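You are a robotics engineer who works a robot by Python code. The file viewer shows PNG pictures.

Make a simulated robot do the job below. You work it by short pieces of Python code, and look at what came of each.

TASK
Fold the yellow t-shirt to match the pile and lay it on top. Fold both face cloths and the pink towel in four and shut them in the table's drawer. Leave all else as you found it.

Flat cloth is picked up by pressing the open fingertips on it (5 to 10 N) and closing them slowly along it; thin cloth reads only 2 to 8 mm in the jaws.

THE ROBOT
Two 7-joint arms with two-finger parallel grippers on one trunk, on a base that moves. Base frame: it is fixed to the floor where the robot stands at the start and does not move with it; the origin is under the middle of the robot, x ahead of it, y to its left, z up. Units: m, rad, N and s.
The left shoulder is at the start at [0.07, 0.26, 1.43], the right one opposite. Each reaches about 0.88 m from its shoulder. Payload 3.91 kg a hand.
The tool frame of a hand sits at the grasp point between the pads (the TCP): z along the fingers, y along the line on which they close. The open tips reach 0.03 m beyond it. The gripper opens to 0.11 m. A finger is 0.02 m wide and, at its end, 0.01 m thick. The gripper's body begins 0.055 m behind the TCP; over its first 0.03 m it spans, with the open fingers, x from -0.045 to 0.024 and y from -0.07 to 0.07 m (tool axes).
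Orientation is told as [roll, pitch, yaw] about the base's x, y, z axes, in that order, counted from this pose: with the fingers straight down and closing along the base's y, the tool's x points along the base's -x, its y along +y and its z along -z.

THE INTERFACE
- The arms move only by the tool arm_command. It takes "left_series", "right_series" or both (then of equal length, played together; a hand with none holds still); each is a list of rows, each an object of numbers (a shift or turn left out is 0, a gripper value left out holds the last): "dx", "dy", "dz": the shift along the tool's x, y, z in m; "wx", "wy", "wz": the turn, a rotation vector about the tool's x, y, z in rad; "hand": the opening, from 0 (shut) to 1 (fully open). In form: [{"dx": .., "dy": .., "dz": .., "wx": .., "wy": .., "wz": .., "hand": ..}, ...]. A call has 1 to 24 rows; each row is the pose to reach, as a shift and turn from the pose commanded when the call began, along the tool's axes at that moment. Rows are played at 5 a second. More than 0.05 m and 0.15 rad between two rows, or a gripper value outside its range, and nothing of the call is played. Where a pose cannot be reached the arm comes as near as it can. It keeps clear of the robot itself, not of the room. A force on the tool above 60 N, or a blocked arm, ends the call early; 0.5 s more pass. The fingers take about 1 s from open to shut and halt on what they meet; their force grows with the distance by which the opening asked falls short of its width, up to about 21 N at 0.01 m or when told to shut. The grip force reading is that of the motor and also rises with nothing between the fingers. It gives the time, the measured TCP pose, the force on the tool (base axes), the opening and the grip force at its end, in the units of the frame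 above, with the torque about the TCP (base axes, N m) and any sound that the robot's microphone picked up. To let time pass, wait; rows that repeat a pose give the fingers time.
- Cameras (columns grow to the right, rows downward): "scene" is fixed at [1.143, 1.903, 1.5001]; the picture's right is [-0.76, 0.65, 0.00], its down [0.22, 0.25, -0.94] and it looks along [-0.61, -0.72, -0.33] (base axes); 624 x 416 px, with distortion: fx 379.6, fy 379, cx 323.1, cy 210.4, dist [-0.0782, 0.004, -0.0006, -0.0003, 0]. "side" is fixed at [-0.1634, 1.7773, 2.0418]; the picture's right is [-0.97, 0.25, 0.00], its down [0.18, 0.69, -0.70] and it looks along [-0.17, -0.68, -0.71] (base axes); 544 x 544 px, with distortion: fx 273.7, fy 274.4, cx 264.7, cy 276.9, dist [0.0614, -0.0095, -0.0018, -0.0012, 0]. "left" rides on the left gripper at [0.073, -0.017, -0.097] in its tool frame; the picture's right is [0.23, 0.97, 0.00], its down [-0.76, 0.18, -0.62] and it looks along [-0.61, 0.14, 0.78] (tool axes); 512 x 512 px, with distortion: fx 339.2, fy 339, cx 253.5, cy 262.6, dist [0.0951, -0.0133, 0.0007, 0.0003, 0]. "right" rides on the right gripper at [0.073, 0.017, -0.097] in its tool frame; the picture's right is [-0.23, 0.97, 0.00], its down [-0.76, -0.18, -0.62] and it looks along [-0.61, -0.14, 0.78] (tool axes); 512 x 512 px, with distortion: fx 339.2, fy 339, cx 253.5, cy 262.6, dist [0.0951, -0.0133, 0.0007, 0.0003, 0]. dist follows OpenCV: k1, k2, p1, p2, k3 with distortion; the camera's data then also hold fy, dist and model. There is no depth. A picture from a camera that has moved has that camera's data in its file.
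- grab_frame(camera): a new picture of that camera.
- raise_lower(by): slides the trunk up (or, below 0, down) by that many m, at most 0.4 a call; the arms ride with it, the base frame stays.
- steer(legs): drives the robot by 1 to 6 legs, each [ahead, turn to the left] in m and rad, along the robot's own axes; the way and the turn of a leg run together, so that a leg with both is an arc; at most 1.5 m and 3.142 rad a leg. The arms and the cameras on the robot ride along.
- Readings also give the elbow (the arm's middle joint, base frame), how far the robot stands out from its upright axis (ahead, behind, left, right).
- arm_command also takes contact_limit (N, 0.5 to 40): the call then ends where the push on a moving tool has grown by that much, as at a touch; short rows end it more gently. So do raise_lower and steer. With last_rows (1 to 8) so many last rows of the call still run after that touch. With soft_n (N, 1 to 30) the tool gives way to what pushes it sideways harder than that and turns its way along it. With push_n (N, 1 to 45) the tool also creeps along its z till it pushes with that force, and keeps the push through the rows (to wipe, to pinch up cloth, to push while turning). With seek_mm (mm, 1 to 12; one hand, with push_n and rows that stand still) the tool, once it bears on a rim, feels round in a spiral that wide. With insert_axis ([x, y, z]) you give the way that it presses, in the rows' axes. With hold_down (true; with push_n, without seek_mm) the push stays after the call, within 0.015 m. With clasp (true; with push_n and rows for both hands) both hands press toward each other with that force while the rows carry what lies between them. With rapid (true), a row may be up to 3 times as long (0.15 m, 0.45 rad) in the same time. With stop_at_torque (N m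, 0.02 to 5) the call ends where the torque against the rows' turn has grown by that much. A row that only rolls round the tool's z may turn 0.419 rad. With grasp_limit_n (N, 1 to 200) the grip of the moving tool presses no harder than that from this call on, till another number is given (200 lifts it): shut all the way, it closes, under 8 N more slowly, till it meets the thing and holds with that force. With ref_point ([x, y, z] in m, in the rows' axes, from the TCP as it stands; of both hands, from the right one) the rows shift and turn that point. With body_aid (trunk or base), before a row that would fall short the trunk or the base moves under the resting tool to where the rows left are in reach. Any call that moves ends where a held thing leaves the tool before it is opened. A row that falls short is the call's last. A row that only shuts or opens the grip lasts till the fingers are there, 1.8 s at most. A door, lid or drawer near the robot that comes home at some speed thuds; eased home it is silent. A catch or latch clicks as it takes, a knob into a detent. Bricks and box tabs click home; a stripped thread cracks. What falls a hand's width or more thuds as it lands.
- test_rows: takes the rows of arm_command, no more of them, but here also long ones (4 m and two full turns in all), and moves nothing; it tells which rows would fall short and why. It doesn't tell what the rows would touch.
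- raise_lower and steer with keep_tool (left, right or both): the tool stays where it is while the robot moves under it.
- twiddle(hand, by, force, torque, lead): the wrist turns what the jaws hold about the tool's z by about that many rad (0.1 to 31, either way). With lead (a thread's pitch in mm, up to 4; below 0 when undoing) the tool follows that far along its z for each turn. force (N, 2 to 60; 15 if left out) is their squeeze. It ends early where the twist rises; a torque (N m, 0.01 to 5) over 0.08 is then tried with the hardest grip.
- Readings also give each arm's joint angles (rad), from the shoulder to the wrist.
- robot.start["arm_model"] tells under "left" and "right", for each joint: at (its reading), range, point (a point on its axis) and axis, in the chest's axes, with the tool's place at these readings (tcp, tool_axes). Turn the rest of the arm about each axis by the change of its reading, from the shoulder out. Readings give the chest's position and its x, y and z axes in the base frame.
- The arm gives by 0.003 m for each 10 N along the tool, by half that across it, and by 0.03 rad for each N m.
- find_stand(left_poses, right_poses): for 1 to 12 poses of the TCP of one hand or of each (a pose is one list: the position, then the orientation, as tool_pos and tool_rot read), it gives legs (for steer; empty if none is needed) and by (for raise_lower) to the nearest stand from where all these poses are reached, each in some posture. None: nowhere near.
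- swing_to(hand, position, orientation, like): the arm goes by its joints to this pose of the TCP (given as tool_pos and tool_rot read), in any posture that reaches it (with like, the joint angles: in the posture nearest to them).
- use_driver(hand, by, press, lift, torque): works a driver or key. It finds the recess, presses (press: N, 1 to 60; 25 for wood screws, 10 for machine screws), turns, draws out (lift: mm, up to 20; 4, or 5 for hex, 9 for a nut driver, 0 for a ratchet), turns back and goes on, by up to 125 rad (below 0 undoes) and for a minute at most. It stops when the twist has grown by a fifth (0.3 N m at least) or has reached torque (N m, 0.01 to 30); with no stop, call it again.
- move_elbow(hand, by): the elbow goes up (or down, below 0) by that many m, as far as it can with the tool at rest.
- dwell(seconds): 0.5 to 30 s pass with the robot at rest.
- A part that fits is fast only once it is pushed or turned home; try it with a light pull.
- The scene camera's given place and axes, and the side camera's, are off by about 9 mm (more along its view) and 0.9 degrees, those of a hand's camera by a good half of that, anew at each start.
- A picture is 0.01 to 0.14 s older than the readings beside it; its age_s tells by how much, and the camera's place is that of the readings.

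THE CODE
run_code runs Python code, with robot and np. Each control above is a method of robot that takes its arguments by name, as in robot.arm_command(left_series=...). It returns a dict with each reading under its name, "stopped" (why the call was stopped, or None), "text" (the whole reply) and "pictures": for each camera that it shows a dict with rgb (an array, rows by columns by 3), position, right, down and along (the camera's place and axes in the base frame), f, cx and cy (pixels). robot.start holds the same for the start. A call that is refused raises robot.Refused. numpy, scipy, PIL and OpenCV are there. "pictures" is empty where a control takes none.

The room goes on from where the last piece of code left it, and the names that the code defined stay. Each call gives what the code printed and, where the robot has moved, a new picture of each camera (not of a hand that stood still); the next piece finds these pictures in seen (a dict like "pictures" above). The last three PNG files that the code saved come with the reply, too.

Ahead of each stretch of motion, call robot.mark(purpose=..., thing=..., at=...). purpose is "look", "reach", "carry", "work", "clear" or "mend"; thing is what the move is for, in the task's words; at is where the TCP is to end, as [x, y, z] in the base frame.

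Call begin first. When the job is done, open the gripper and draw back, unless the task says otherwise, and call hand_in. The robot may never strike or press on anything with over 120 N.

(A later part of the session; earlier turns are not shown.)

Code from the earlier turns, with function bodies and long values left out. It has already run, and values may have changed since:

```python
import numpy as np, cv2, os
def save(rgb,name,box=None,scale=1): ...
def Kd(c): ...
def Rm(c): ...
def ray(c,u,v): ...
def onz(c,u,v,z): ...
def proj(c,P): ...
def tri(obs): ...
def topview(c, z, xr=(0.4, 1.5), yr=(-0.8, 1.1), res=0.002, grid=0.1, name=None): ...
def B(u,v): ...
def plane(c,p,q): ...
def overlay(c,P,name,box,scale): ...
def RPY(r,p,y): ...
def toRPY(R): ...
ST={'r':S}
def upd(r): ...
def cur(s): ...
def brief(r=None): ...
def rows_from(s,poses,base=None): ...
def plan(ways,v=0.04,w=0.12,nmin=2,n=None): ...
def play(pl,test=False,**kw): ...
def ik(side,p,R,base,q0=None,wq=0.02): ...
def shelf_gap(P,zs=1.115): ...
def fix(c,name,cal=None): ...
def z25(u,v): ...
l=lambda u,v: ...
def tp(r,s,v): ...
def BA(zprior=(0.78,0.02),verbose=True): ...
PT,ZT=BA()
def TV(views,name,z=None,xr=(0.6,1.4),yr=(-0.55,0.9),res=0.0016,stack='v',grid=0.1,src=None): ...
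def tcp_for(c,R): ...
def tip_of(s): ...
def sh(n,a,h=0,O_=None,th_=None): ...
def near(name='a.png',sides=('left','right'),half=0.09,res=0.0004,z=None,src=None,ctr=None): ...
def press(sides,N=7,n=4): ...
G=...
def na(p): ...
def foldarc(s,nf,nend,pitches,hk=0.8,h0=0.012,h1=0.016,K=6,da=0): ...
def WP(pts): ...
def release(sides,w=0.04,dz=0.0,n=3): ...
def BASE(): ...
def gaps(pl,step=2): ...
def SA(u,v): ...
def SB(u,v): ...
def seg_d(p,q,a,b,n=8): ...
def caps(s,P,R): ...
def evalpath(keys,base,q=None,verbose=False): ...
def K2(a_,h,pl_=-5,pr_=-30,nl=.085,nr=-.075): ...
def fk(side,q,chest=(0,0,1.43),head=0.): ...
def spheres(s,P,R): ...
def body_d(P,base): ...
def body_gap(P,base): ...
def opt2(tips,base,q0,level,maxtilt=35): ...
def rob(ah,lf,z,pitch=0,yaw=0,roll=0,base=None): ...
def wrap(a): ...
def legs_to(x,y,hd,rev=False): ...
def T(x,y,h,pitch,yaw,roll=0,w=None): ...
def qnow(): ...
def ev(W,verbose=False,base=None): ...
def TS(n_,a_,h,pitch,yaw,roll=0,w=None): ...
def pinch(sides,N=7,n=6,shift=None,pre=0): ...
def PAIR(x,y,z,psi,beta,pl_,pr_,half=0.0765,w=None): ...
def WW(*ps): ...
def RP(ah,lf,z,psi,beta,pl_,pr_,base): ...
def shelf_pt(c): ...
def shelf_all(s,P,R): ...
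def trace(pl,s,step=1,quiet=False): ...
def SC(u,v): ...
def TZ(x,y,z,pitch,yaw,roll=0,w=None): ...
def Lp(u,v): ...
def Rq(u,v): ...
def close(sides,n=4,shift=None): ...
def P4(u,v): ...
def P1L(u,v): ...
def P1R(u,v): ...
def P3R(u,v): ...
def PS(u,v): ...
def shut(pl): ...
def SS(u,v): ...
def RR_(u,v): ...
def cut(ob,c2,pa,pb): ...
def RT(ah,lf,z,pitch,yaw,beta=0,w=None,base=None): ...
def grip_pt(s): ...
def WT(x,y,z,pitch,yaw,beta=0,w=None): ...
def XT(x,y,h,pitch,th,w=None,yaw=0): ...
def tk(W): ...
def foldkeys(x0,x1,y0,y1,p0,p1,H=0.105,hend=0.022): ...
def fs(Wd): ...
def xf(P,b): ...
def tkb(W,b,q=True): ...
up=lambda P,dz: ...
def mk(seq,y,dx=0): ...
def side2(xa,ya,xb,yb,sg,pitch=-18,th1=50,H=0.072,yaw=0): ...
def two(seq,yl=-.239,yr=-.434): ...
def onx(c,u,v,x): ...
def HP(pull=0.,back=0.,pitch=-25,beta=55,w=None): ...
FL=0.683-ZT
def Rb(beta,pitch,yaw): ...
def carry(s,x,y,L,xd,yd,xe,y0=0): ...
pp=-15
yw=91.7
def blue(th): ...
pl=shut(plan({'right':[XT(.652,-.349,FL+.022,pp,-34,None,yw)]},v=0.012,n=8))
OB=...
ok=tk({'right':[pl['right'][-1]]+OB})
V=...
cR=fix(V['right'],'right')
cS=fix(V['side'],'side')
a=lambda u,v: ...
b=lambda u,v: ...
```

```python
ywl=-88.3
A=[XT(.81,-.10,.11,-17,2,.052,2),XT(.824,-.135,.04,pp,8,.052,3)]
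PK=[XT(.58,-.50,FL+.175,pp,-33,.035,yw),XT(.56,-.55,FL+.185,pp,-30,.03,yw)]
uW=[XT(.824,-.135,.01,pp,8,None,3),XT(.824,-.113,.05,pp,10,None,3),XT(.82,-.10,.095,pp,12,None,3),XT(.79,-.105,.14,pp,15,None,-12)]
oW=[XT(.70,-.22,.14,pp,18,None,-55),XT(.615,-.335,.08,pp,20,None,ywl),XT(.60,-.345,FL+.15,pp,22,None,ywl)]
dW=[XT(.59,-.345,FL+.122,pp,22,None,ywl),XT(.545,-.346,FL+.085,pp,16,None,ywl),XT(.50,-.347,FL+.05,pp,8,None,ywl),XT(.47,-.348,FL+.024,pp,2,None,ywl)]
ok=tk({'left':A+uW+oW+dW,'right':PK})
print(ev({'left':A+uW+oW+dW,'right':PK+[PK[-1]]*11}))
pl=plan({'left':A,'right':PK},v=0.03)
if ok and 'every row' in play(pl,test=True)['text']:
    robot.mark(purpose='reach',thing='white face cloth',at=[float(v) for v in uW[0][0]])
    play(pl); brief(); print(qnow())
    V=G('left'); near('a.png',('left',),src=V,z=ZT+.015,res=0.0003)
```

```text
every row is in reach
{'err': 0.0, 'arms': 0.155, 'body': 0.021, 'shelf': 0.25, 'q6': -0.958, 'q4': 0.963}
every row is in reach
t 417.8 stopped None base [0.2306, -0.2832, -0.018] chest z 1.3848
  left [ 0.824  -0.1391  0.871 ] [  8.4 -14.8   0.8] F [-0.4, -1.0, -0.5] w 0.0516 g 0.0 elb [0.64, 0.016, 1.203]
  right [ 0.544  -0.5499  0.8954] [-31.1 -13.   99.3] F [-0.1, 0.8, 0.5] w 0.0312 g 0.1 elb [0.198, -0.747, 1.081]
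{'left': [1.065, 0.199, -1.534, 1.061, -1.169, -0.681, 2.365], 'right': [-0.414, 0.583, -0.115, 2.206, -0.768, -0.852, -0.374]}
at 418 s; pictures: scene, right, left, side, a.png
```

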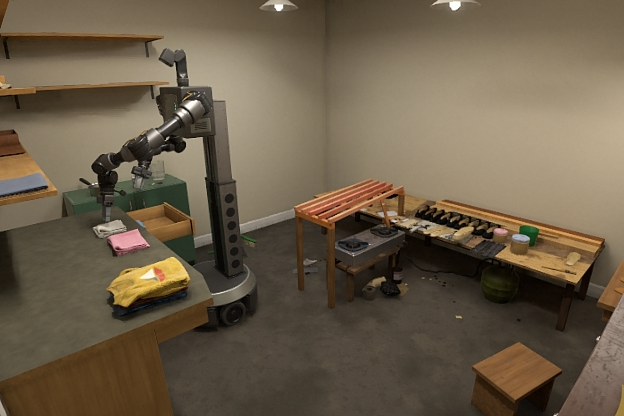

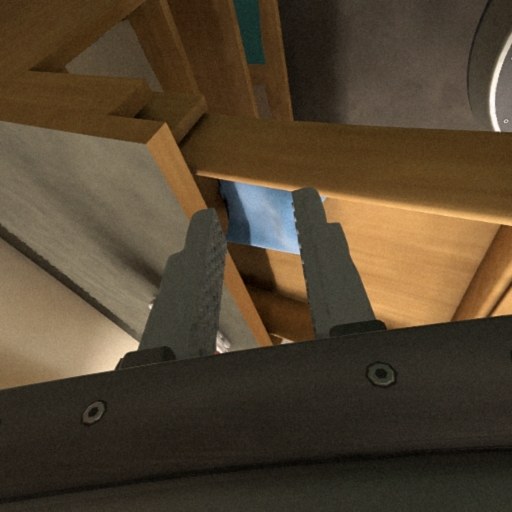

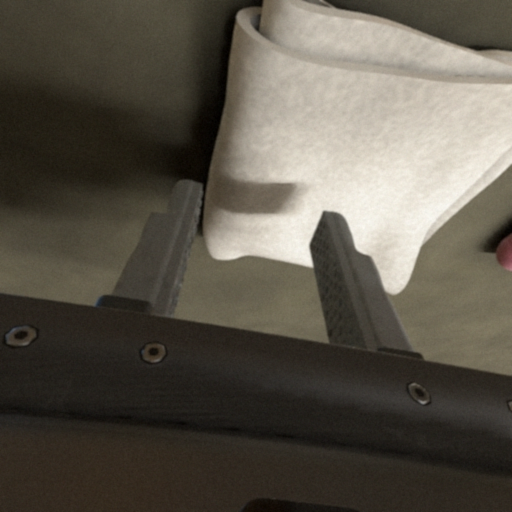

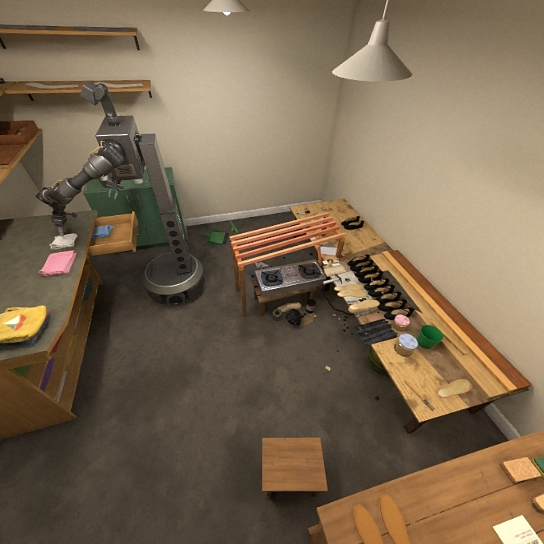

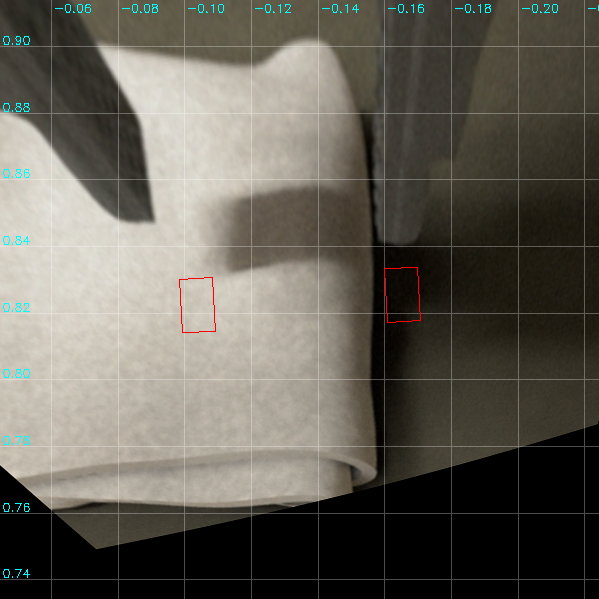

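```python
play(plan({'left':[XT(.825,-.138,.012,pp,9,.044,3)]},v=0.015,n=3))
press(['left'],N=6,n=4)
r=pinch(['left'],N=6,n=5,shift={'left':[0,0.006,0]})
V0=G('left'); save(V0['left']['rgb'],'c.png')
if r['left_grip_width']>0.011:
    pl=shut(plan({'left':uW[1:]+oW},v=0.03))
    if 'every row' in play(pl,test=True)['text']:
        robot.mark(purpose='carry',thing='white face cloth',at=[float(v) for v in dW[-1][0]])
        play(pl); brief(); print(qnow())
        V=G(); save(V['side']['rgb'],'a.png',box=(60,180,160,280),scale=8);save(V['scene']['rgb'],'b.png',box=(100,160,220,260),scale=8)
```

```text
press: None [('left', array([ 0.8257, -0.1376,  0.8095]), [-1.4, -1.7, 1.7])]
pinch: None [('left', array([ 0.8258, -0.1322,  0.811 ]), [-1.9, -2.1, 5.9], 0.0094, 20.4)]
at 421 s; pictures: scene, left, side, c.png
```

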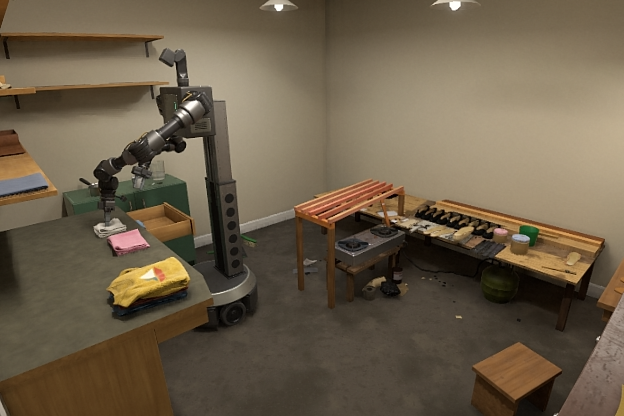

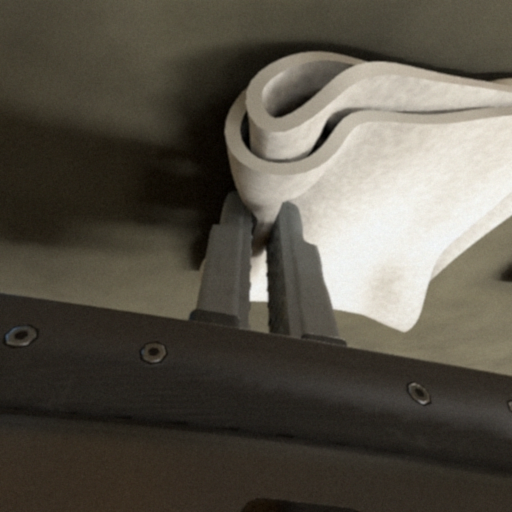

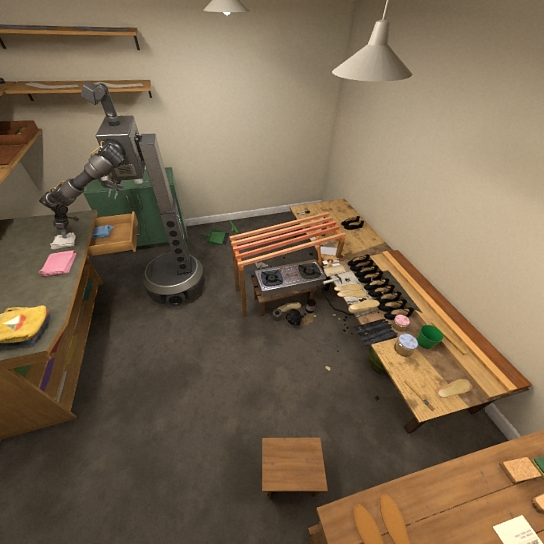

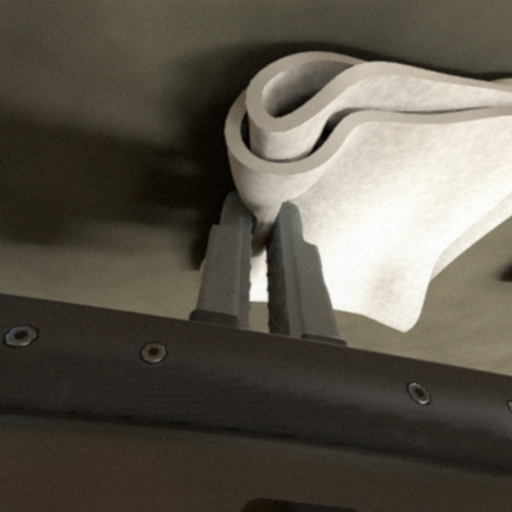

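```python
pl=shut(plan({'left':uW[1:]+oW},v=0.03))
if 'every row' in play(pl,test=True)['text']:
    robot.mark(purpose='carry',thing='white face cloth',at=[float(v) for v in dW[-1][0]])
    play(pl); brief(); print(qnow())
    V=G(); save(V['side']['rgb'],'a.png',box=(60,180,160,280),scale=8);save(V['scene']['rgb'],'b.png',box=(100,160,220,260),scale=8); save(V['right']['rgb'],'c.png',scale=1.5)
```

```text
every row is in reach
t 426.5 stopped None base [0.2306, -0.2832, -0.018] chest z 1.3845
  left [ 0.5893 -0.3449  0.8589] [ 22.4 -14.  -94.1] F [0.7, -1.0, -0.9] w 0.0094 g 20.4 elb [0.636, -0.095, 1.205]
  right [ 0.5448 -0.5499  0.8951] [-31.1 -13.   99.3] F [0.2, 0.7, 0.6] w 0.0312 g 0.0 elb [0.199, -0.747, 1.081]
{'left': [1.117, -0.108, -2.164, 1.686, -0.826, -0.925, 1.625], 'right': [-0.412, 0.583, -0.115, 2.206, -0.77, -0.852, -0.374]}
at 428 s; pictures: scene, left, side, a.png, b.png, c.png
```

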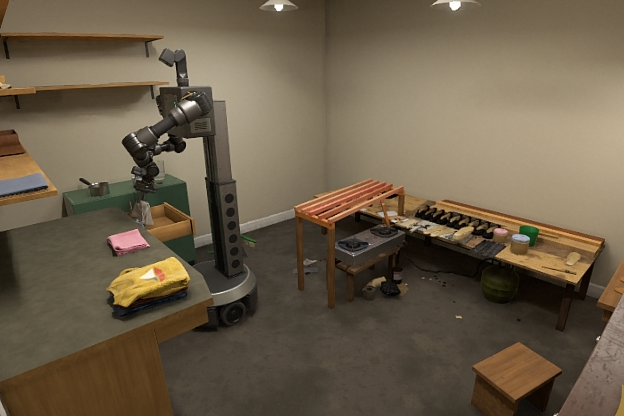

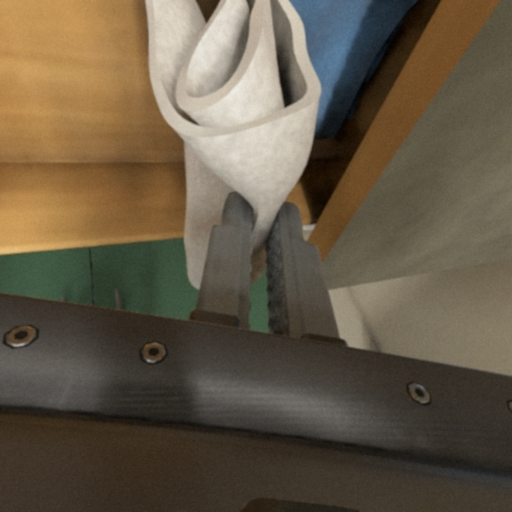

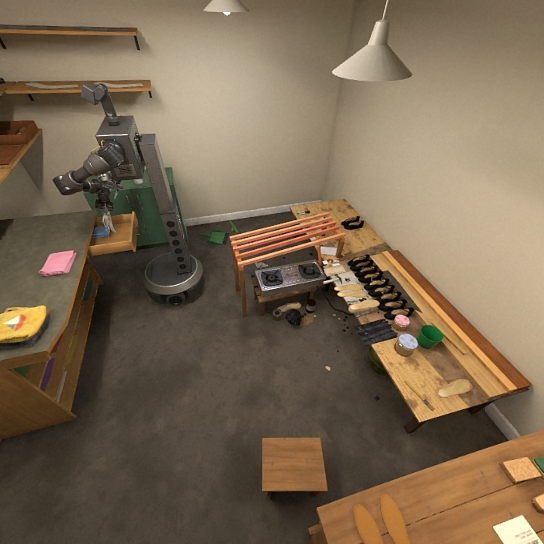

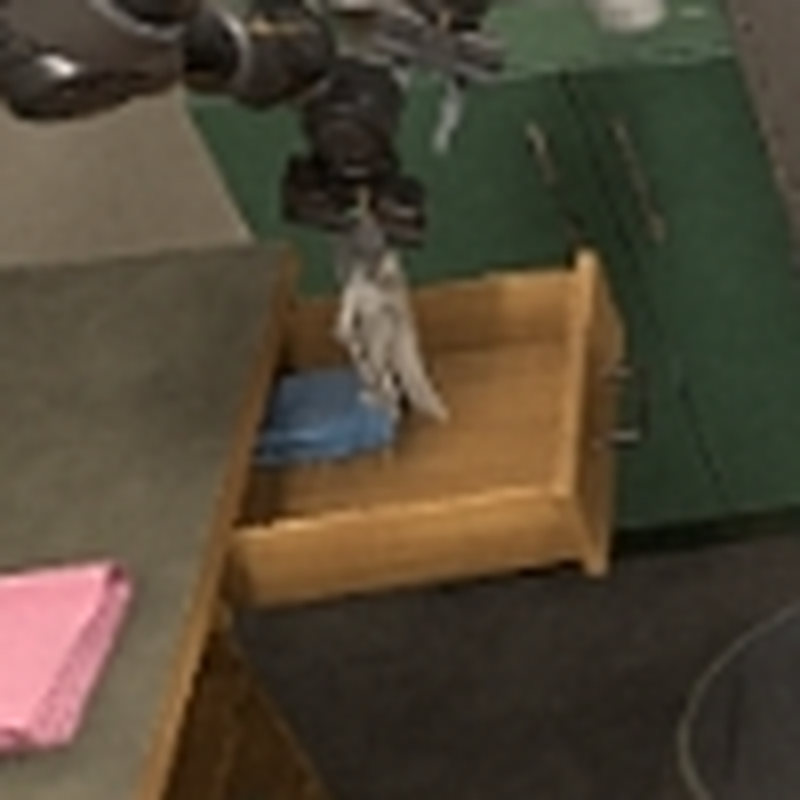

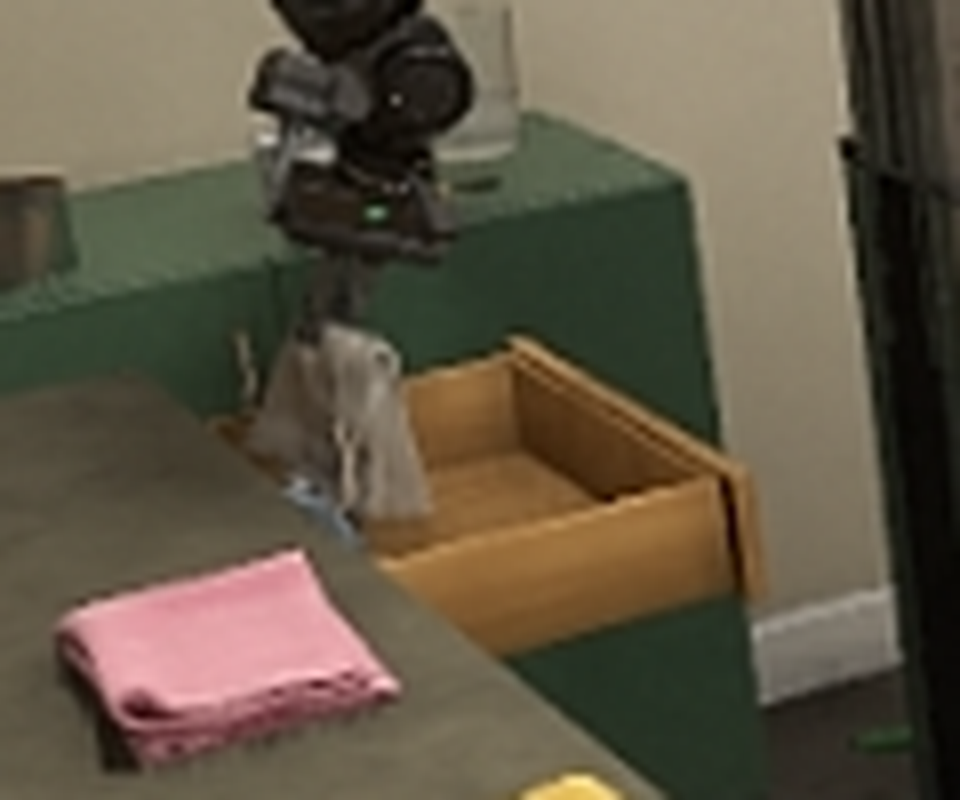

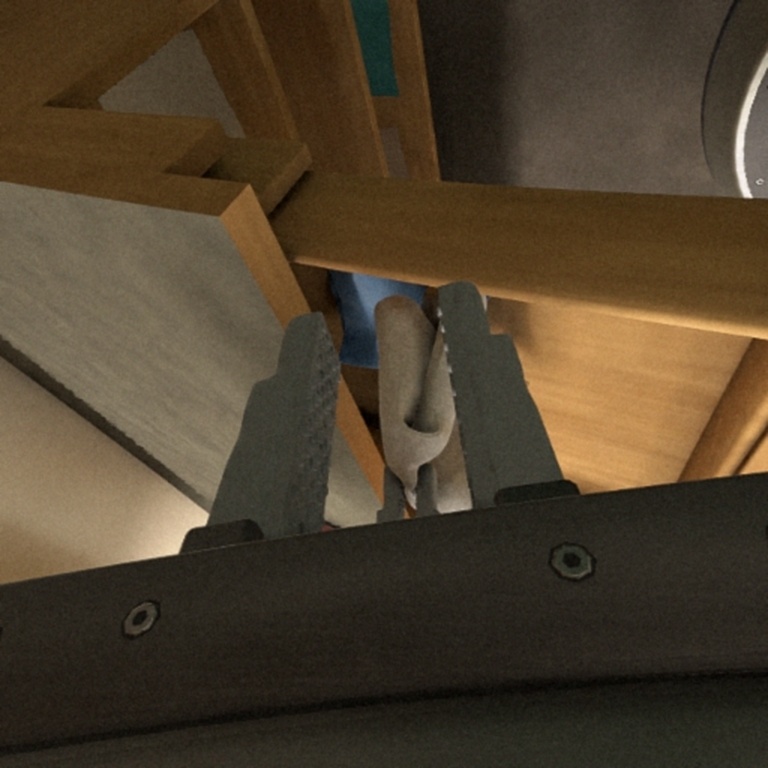

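```python
cS=fix(V['side'],'side');cC=fix(V['scene'],'scene');cL=fix(V['left'],'left');cR=fix(V['right'],'right')
a=lambda u,v:(cC,100+u/8-.44,160+v/8-.44); b=lambda u,v:(cS,60+u/8-.44,180+v/8-.44)
for n,A_,B_ in (('flared',(430,515),(445,418)),('second',(365,522),(395,415))):
    p,e=tri([a(*A_),b(*B_)]);print(n,p.round(3),'h',round(p[2]-.683,3),e)
for n,B_ in (('flared',(445,418)),('second',(395,415))):
    for y in (-.27,-.29):
        o=np.array(cS['position']);d=onz(*b(*B_),0.)-o;print(n,y,(o+d*(y-o[1])/d[1]).round(3))
print(tip_of('left'))
```

```text
flared [ 0.561 -0.29   0.705] h 0.022 [0.0001, 0.0001]
second [ 0.605 -0.297  0.71 ] h 0.027 [0.0008, 0.0008]
flared -0.27 [ 0.554 -0.27   0.718]
flared -0.29 [ 0.561 -0.29   0.705]
second -0.27 [ 0.595 -0.27   0.728]
second -0.29 [ 0.603 -0.29   0.716]
[ 0.60078001 -0.34465366  0.83005301]
at 428 s; pictures: none, as the robot has not moved
```

```python
dW=[XT(.612,-.347,FL+.137,pp,35,None,ywl),XT(.602,-.348,FL+.121,pp,36,None,ywl),XT(.555,-.349,FL+.111,pp,29,None,ywl),XT(.51,-.350,FL+.078,pp,18,None,ywl),XT(.481,-.351,FL+.045,pp,8,None,ywl),XT(.468,-.351,FL+.025,pp,2,None,ywl)]
def clear_front(P):
    m=9
    for p,R,h in P:
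        pts=np.array([p+R@[x,y,z] for x in(-.045,.024) for y in np.linspace(-.07,.07,15) for z in(-.055,-.07,-.085,-.11)]+[p+R@[x,y,z] for x in(-.01,.01) for y in(-.025,.025) for z in np.linspace(-.055,-.0,6)])
        dx=np.maximum(np.maximum(.402-pts[:,0],pts[:,0]-.438),0);dz=np.maximum(pts[:,2]-.768,0);m=min(m,np.hypot(dx,dz).min())
    return round(m,4)
pl=shut(plan({'left':dW},v=0.02)); print('gap to the front panel',clear_front(pl['left']))
if 'every row' in play(pl,test=True)['text']:
    play(pl); brief(); print(qnow())
    V=G(); TV(['left','side'],'a.png',z=0.683+.012,xr=(0.40,0.78),yr=(-0.5,-0.15),res=0.0006,src=V,grid=0.05,stack='h'); save(V['right']['rgb'],'c.png',scale=1.5)
```

```text
gap to the front panel 0.0024
every row is in reach
t 431.0 stopped None base [0.2306, -0.2832, -0.018] chest z 1.3855
  left [ 0.4675 -0.3516  0.7388] [  2.6 -14.9 -88.6] F [0.7, -0.1, 0.0] w 0.009 g 19.4 elb [0.557, -0.084, 1.104]
  right [ 0.5446 -0.5499  0.8951] [-31.1 -13.   99.3] F [0.0, 0.7, 0.5] w 0.0312 g 0.1 elb [0.198, -0.746, 1.081]
{'left': [0.77, -0.082, -2.162, 1.396, -0.579, -0.707, 1.307], 'right': [-0.414, 0.579, -0.115, 2.203, -0.766, -0.852, -0.38]}
at 431 s; pictures: scene, left, side, a.png, c.png
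```

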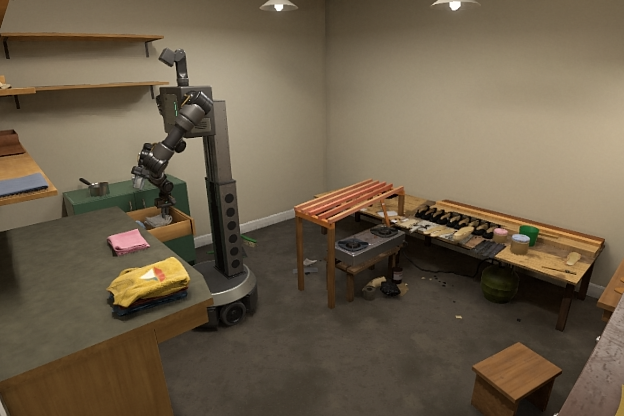

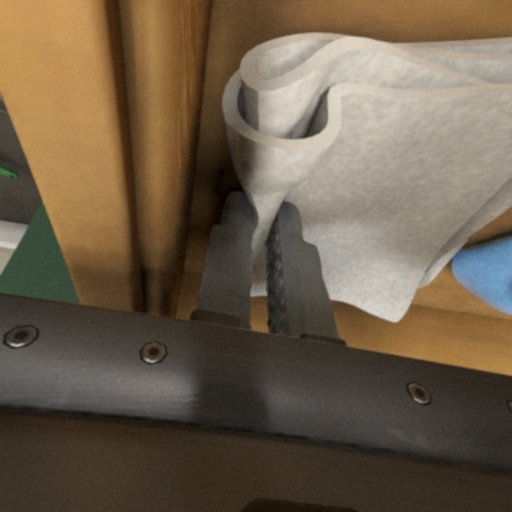

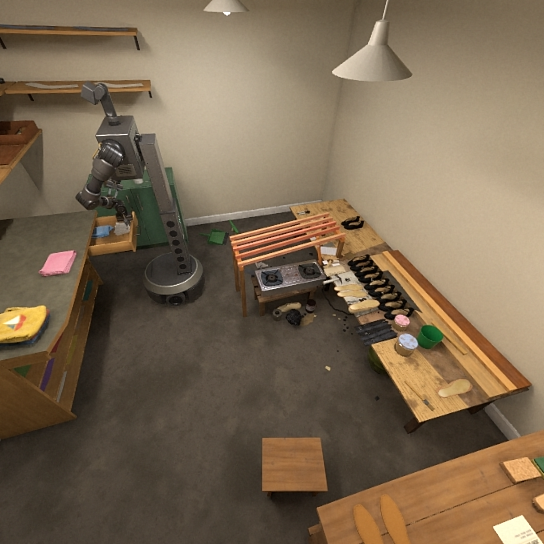

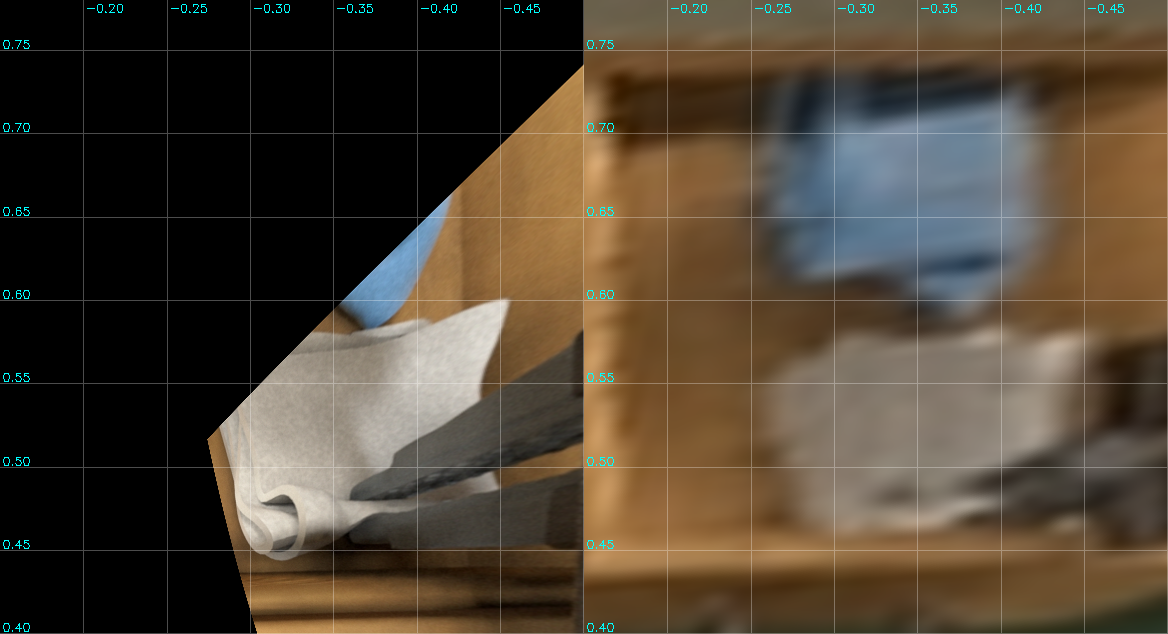

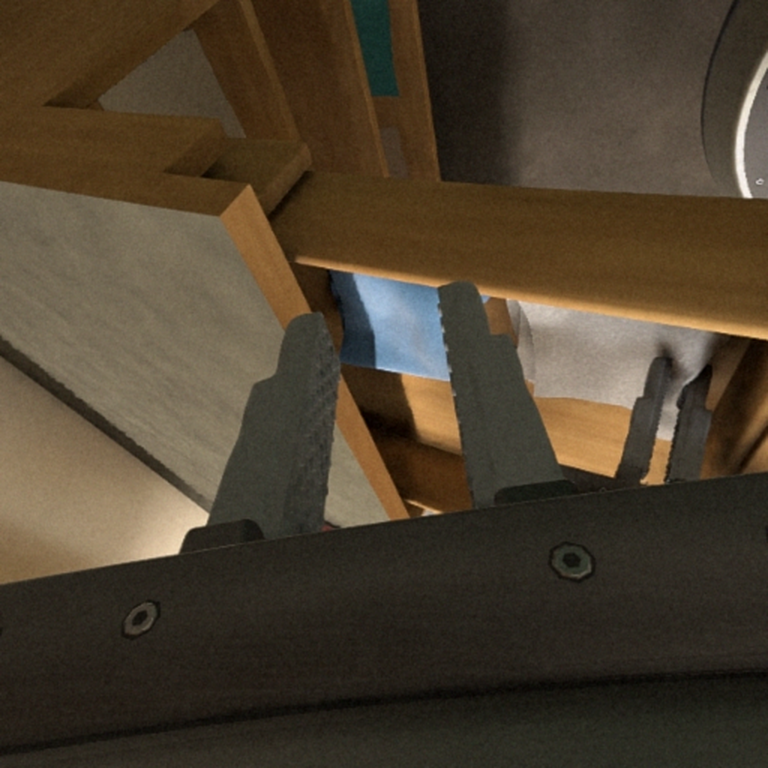

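```python
O=[XT(.474,-.351,FL+.032,pp,2,.026,ywl),XT(.478,-.348,FL+.06,pp,3,.03,ywl),XT(.49,-.33,FL+.13,pp,6,.04,ywl)]
A=[XT(.60,-.17,.075,-17,8,.05,-50),XT(.76,.04,.085,-16,8,.05,-8),XT(.802,.072,.045,pp,9,.048,0)]
pl=plan({'left':O+A},v=0.035)
print(clear_front(pl['left']))
if 'every row' in play(pl,test=True)['text']:
    robot.mark(purpose='clear',thing='white face cloth',at=[float(v) for v in O[-1][0]])
    play(plan({'left':O[:1]},n=3))
    robot.mark(purpose='reach',thing='pink towel',at=[0.802,0.07,0.84])
    play(plan({'left':O[1:]+A},v=0.035)); brief(); print(qnow())
    V=G(); near('a.png',('left',),src=V,z=ZT+.015,res=0.0003)
    TV(['right','side'],'b.png',z=0.683+.012,xr=(0.40,0.78),yr=(-0.5,-0.02),res=0.0007,src=V,grid=0.05,stack='h')
```

```text
0.0099
every row is in reach
t 437.0 stopped None base [0.2306, -0.2832, -0.018] chest z 1.385
  left [0.802  0.0676 0.8752] [  9.1 -14.6  -2. ] F [-0.4, -1.3, -0.4] w 0.049 g 0.0 elb [0.596, 0.184, 1.247]
  right [ 0.5446 -0.5497  0.8952] [-31.1 -13.   99.3] F [0.1, 1.0, 0.6] w 0.0312 g 0.1 elb [0.199, -0.746, 1.081]
{'left': [1.133, 0.67, -1.73, 1.36, -0.948, -0.52, 2.18], 'right': [-0.412, 0.581, -0.115, 2.204, -0.768, -0.852, -0.377]}
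at 437 s; pictures: scene, left, side, a.png, b.png
```

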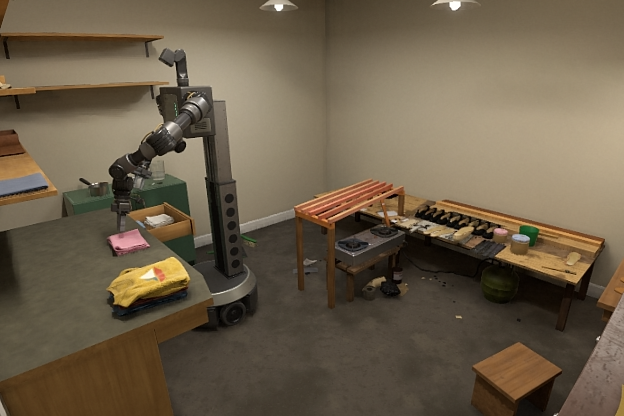

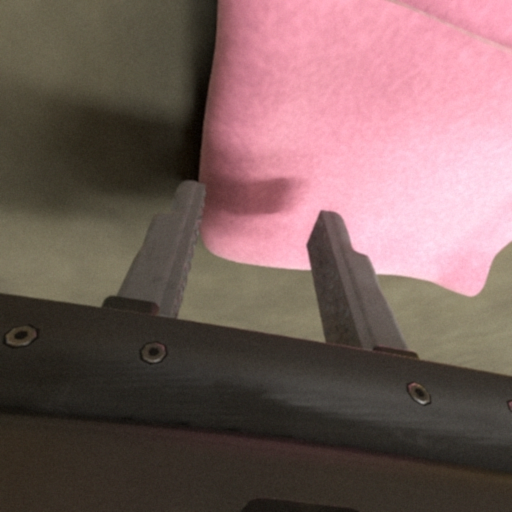

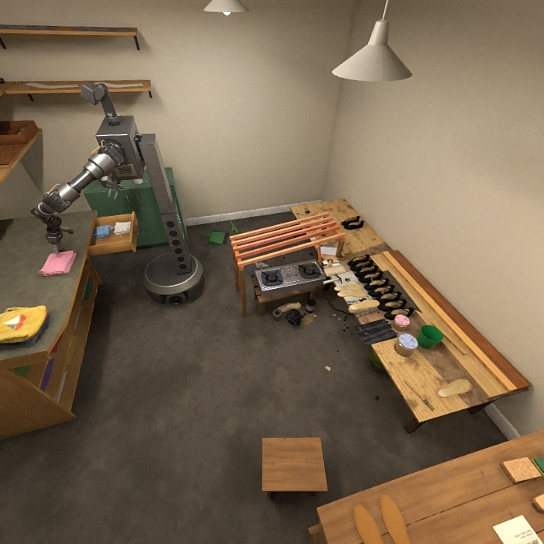

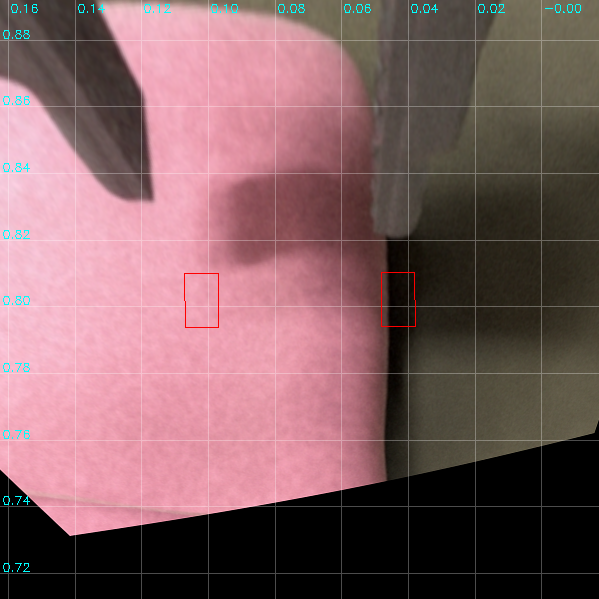

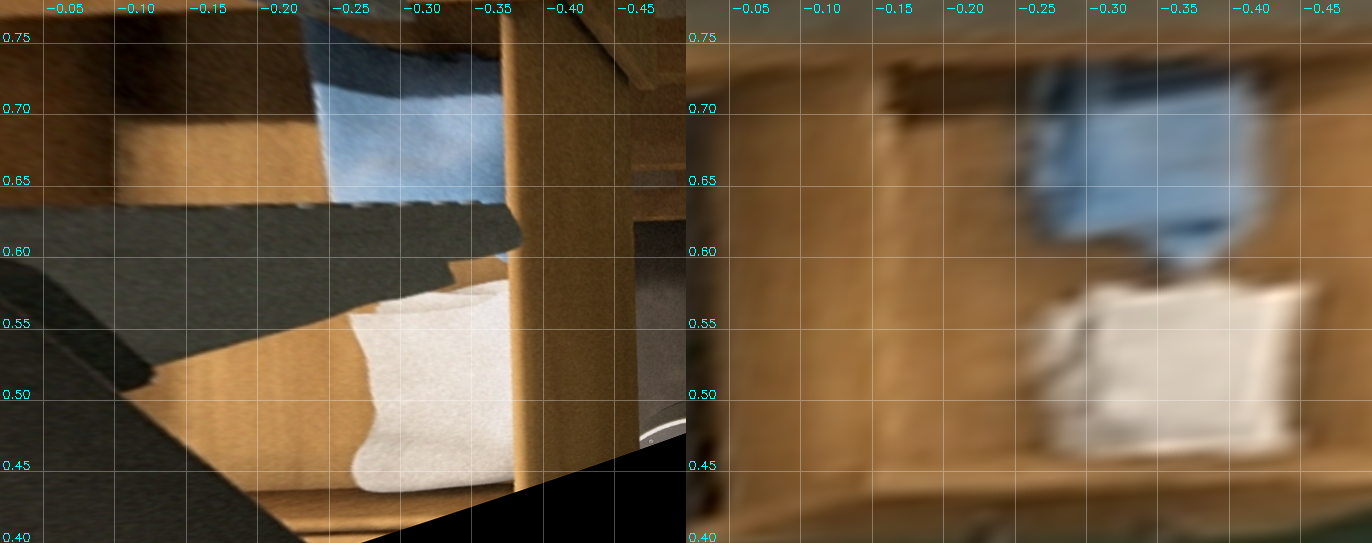

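```python
uT=[XT(.80,.085,.05,pp,10),XT(.798,.10,.12,pp,12),XT(.785,.105,.185,pp,14,None,-5),XT(.75,.06,.215,pp,16,None,-25)]
oT=[XT(.68,-.06,.21,pp,18,None,-62),XT(.625,-.16,.16,pp,22,None,ywl),XT(.63,-.166,FL+.215,pp,28,None,ywl)]
dT=[XT(.655,-.165,FL+.195,pp,35,None,ywl),XT(.645,-.165,FL+.181,pp,35,None,ywl),XT(.595,-.166,FL+.168,pp,31,None,ywl),XT(.54,-.167,FL+.132,pp,23,None,ywl),XT(.498,-.168,FL+.083,pp,12,None,ywl),XT(.478,-.169,FL+.05,pp,4,None,ywl),XT(.472,-.169,FL+.031,pp,0,None,ywl)]
if tk({'left':[XT(.80,.066,.01,pp,9)]+uT+oT+dT}):
    play(plan({'left':[XT(.80,.065,.012,pp,9,.046,0)]},v=0.015,n=3))
    press(['left'],N=6,n=4)
    r=pinch(['left'],N=6,n=5,shift={'left':[0,0.006,0]})
```

```text
every row is in reach
press: None [('left', array([0.8011, 0.0654, 0.8089]), [-1.8, -1.0, 2.1])]
pinch: None [('left', array([0.8012, 0.0705, 0.8101]), [-1.1, -2.4, 6.7], 0.0121, 19.6)]
at 441 s; pictures: scene, left, side
```

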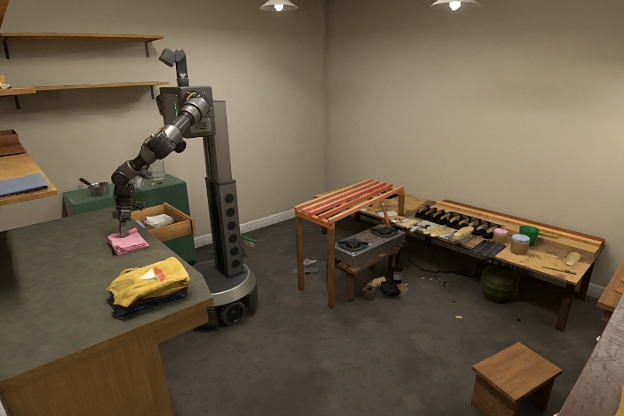

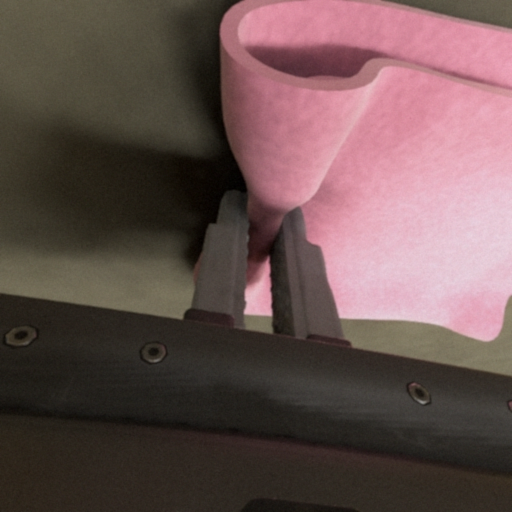

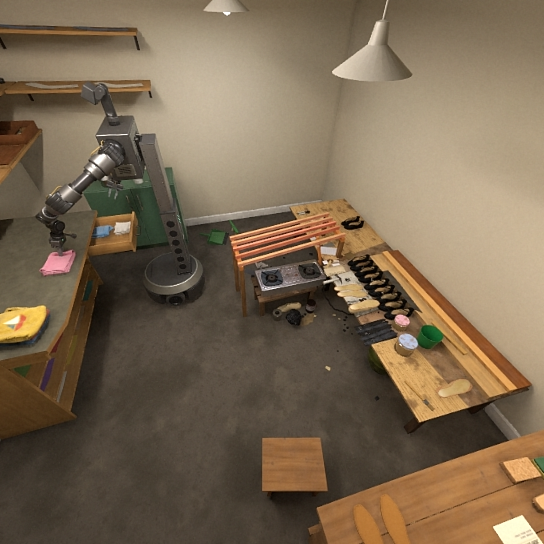

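```python
pl=shut(plan({'left':uT+oT},v=0.028))
if 'every row' in play(pl,test=True)['text']:
    robot.mark(purpose='carry',thing='pink towel',at=[float(v) for v in dT[-1][0]])
    play(pl); brief(); print(qnow())
    V=G(); save(V['side']['rgb'],'a.png',box=(60,180,160,280),scale=8);save(V['scene']['rgb'],'b.png',box=(100,160,220,260),scale=8); save(V['right']['rgb'],'c.png',scale=1.5)
```

```text
every row is in reach
t 447.2 stopped None base [0.2306, -0.2832, -0.018] chest z 1.3849
  left [ 0.6153 -0.1659  0.9243] [ 28.6 -13.  -95.5] F [0.9, -1.4, -1.4] w 0.0114 g 18.4 elb [0.602, 0.142, 1.209]
  right [ 0.5445 -0.5501  0.895 ] [-31.1 -13.   99.3] F [-0.2, 1.0, 0.2] w 0.0312 g 0.0 elb [0.198, -0.747, 1.081]
{'left': [1.061, 0.539, -1.95, 2.157, -0.67, -1.148, 1.077], 'right': [-0.414, 0.581, -0.115, 2.204, -0.768, -0.852, -0.377]}
at 448 s; pictures: scene, left, side, a.png, b.png, c.png
```

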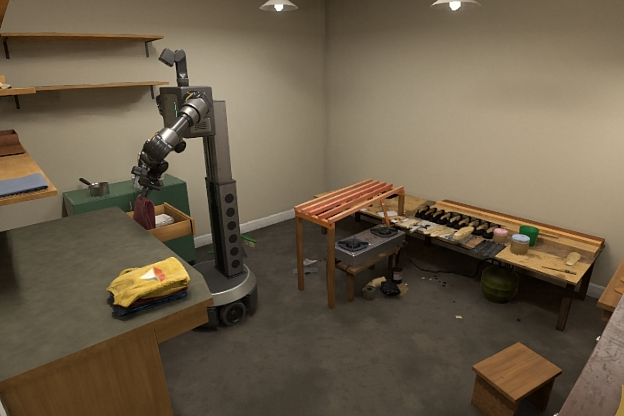

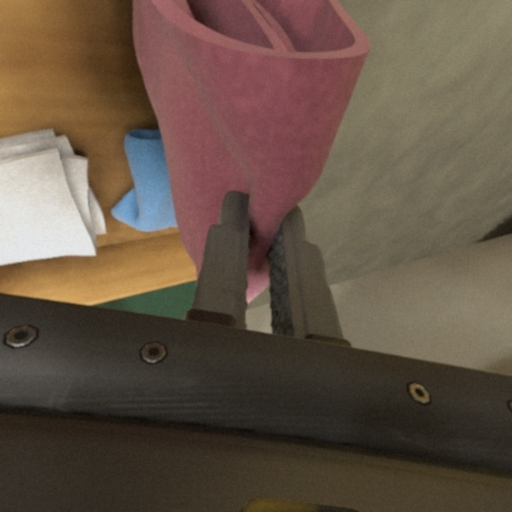

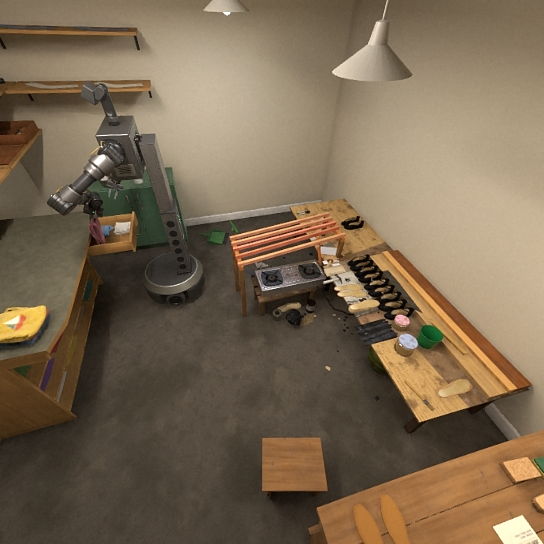

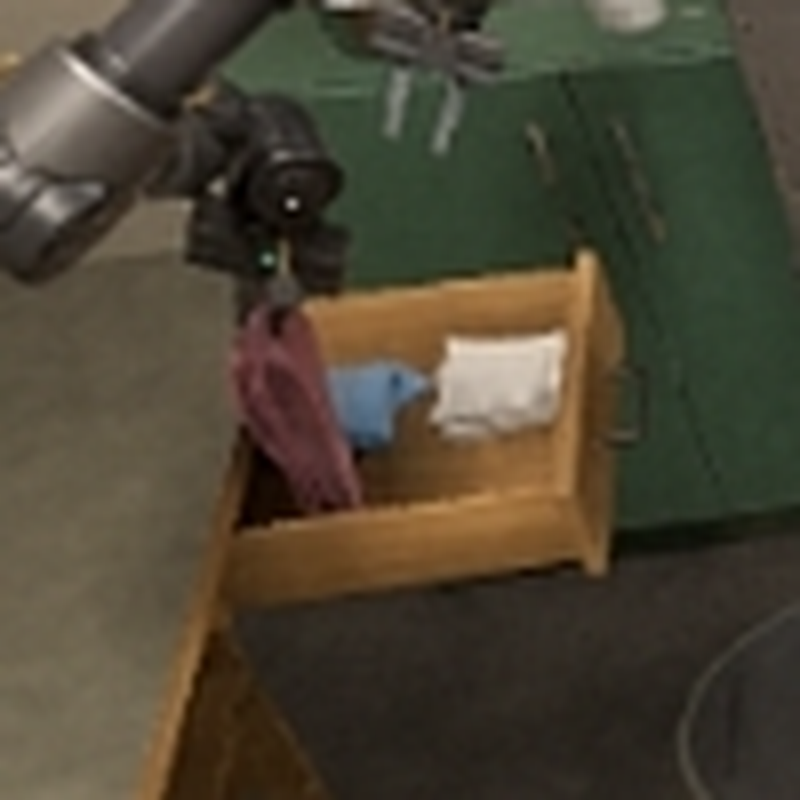

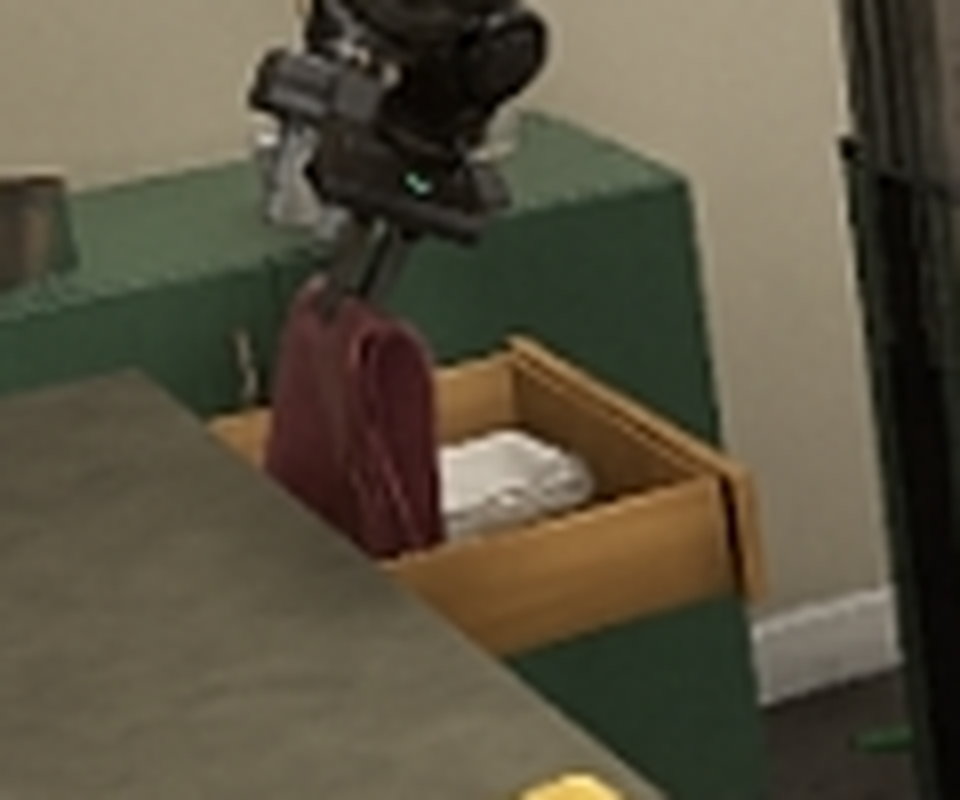

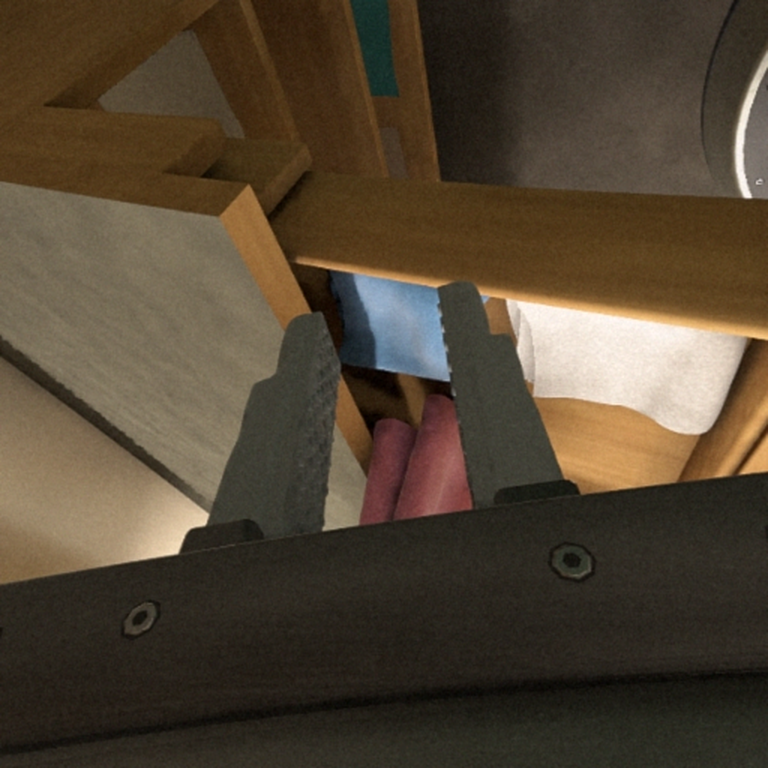

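```python
dT=[XT(.643,-.165,FL+.197,pp,35,None,ywl),XT(.637,-.165,FL+.182,pp,36,None,ywl),XT(.59,-.166,FL+.168,pp,31,None,ywl),XT(.538,-.167,FL+.133,pp,23,None,ywl),XT(.497,-.168,FL+.085,pp,12,None,ywl),XT(.477,-.169,FL+.052,pp,4,None,ywl),XT(.470,-.169,FL+.031,pp,0,None,ywl)]
pl=shut(plan({'left':dT},v=0.022)); g=clear_front(pl['left']);print(g)
if g>0.007 and 'every row' in play(pl,test=True)['text']:
    play(pl); brief(); print(qnow())
    V=G(); TV(['left','right','side'],'a.png',z=0.683+.012,xr=(0.40,0.78),yr=(-0.4,-0.02),res=0.0008,src=V,grid=0.05,stack='h'); save(V['right']['rgb'],'c.png',scale=1.5)
```

```text
0.0066
at 448 s; pictures: none, as the robot has not moved
```

```python
if 'every row' in play(pl,test=True)['text']:
    play(pl); brief(); print(qnow())
    V=G(); TV(['left','right','side'],'a.png',z=0.683+.012,xr=(0.40,0.78),yr=(-0.4,-0.02),res=0.0008,src=V,grid=0.05,stack='h'); save(V['right']['rgb'],'c.png',scale=1.5)
```

```text
every row is in reach
t 452.4 stopped None base [0.2306, -0.2832, -0.018] chest z 1.3853
  left [ 0.4709 -0.1695  0.7451] [  0.4 -15.1 -88.2] F [0.6, 0.3, 0.0] w 0.0113 g 18.6 elb [0.493, 0.134, 1.093]
  right [ 0.5445 -0.5501  0.895 ] [-31.1 -13.   99.3] F [-0.2, 0.8, 0.7] w 0.0312 g 0.2 elb [0.198, -0.746, 1.081]
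{'left': [0.578, 0.515, -1.808, 1.726, -0.503, -0.763, 0.745], 'right': [-0.414, 0.579, -0.115, 2.203, -0.766, -0.85, -0.38]}
at 452 s; pictures: scene, left, side, a.png, c.png
```

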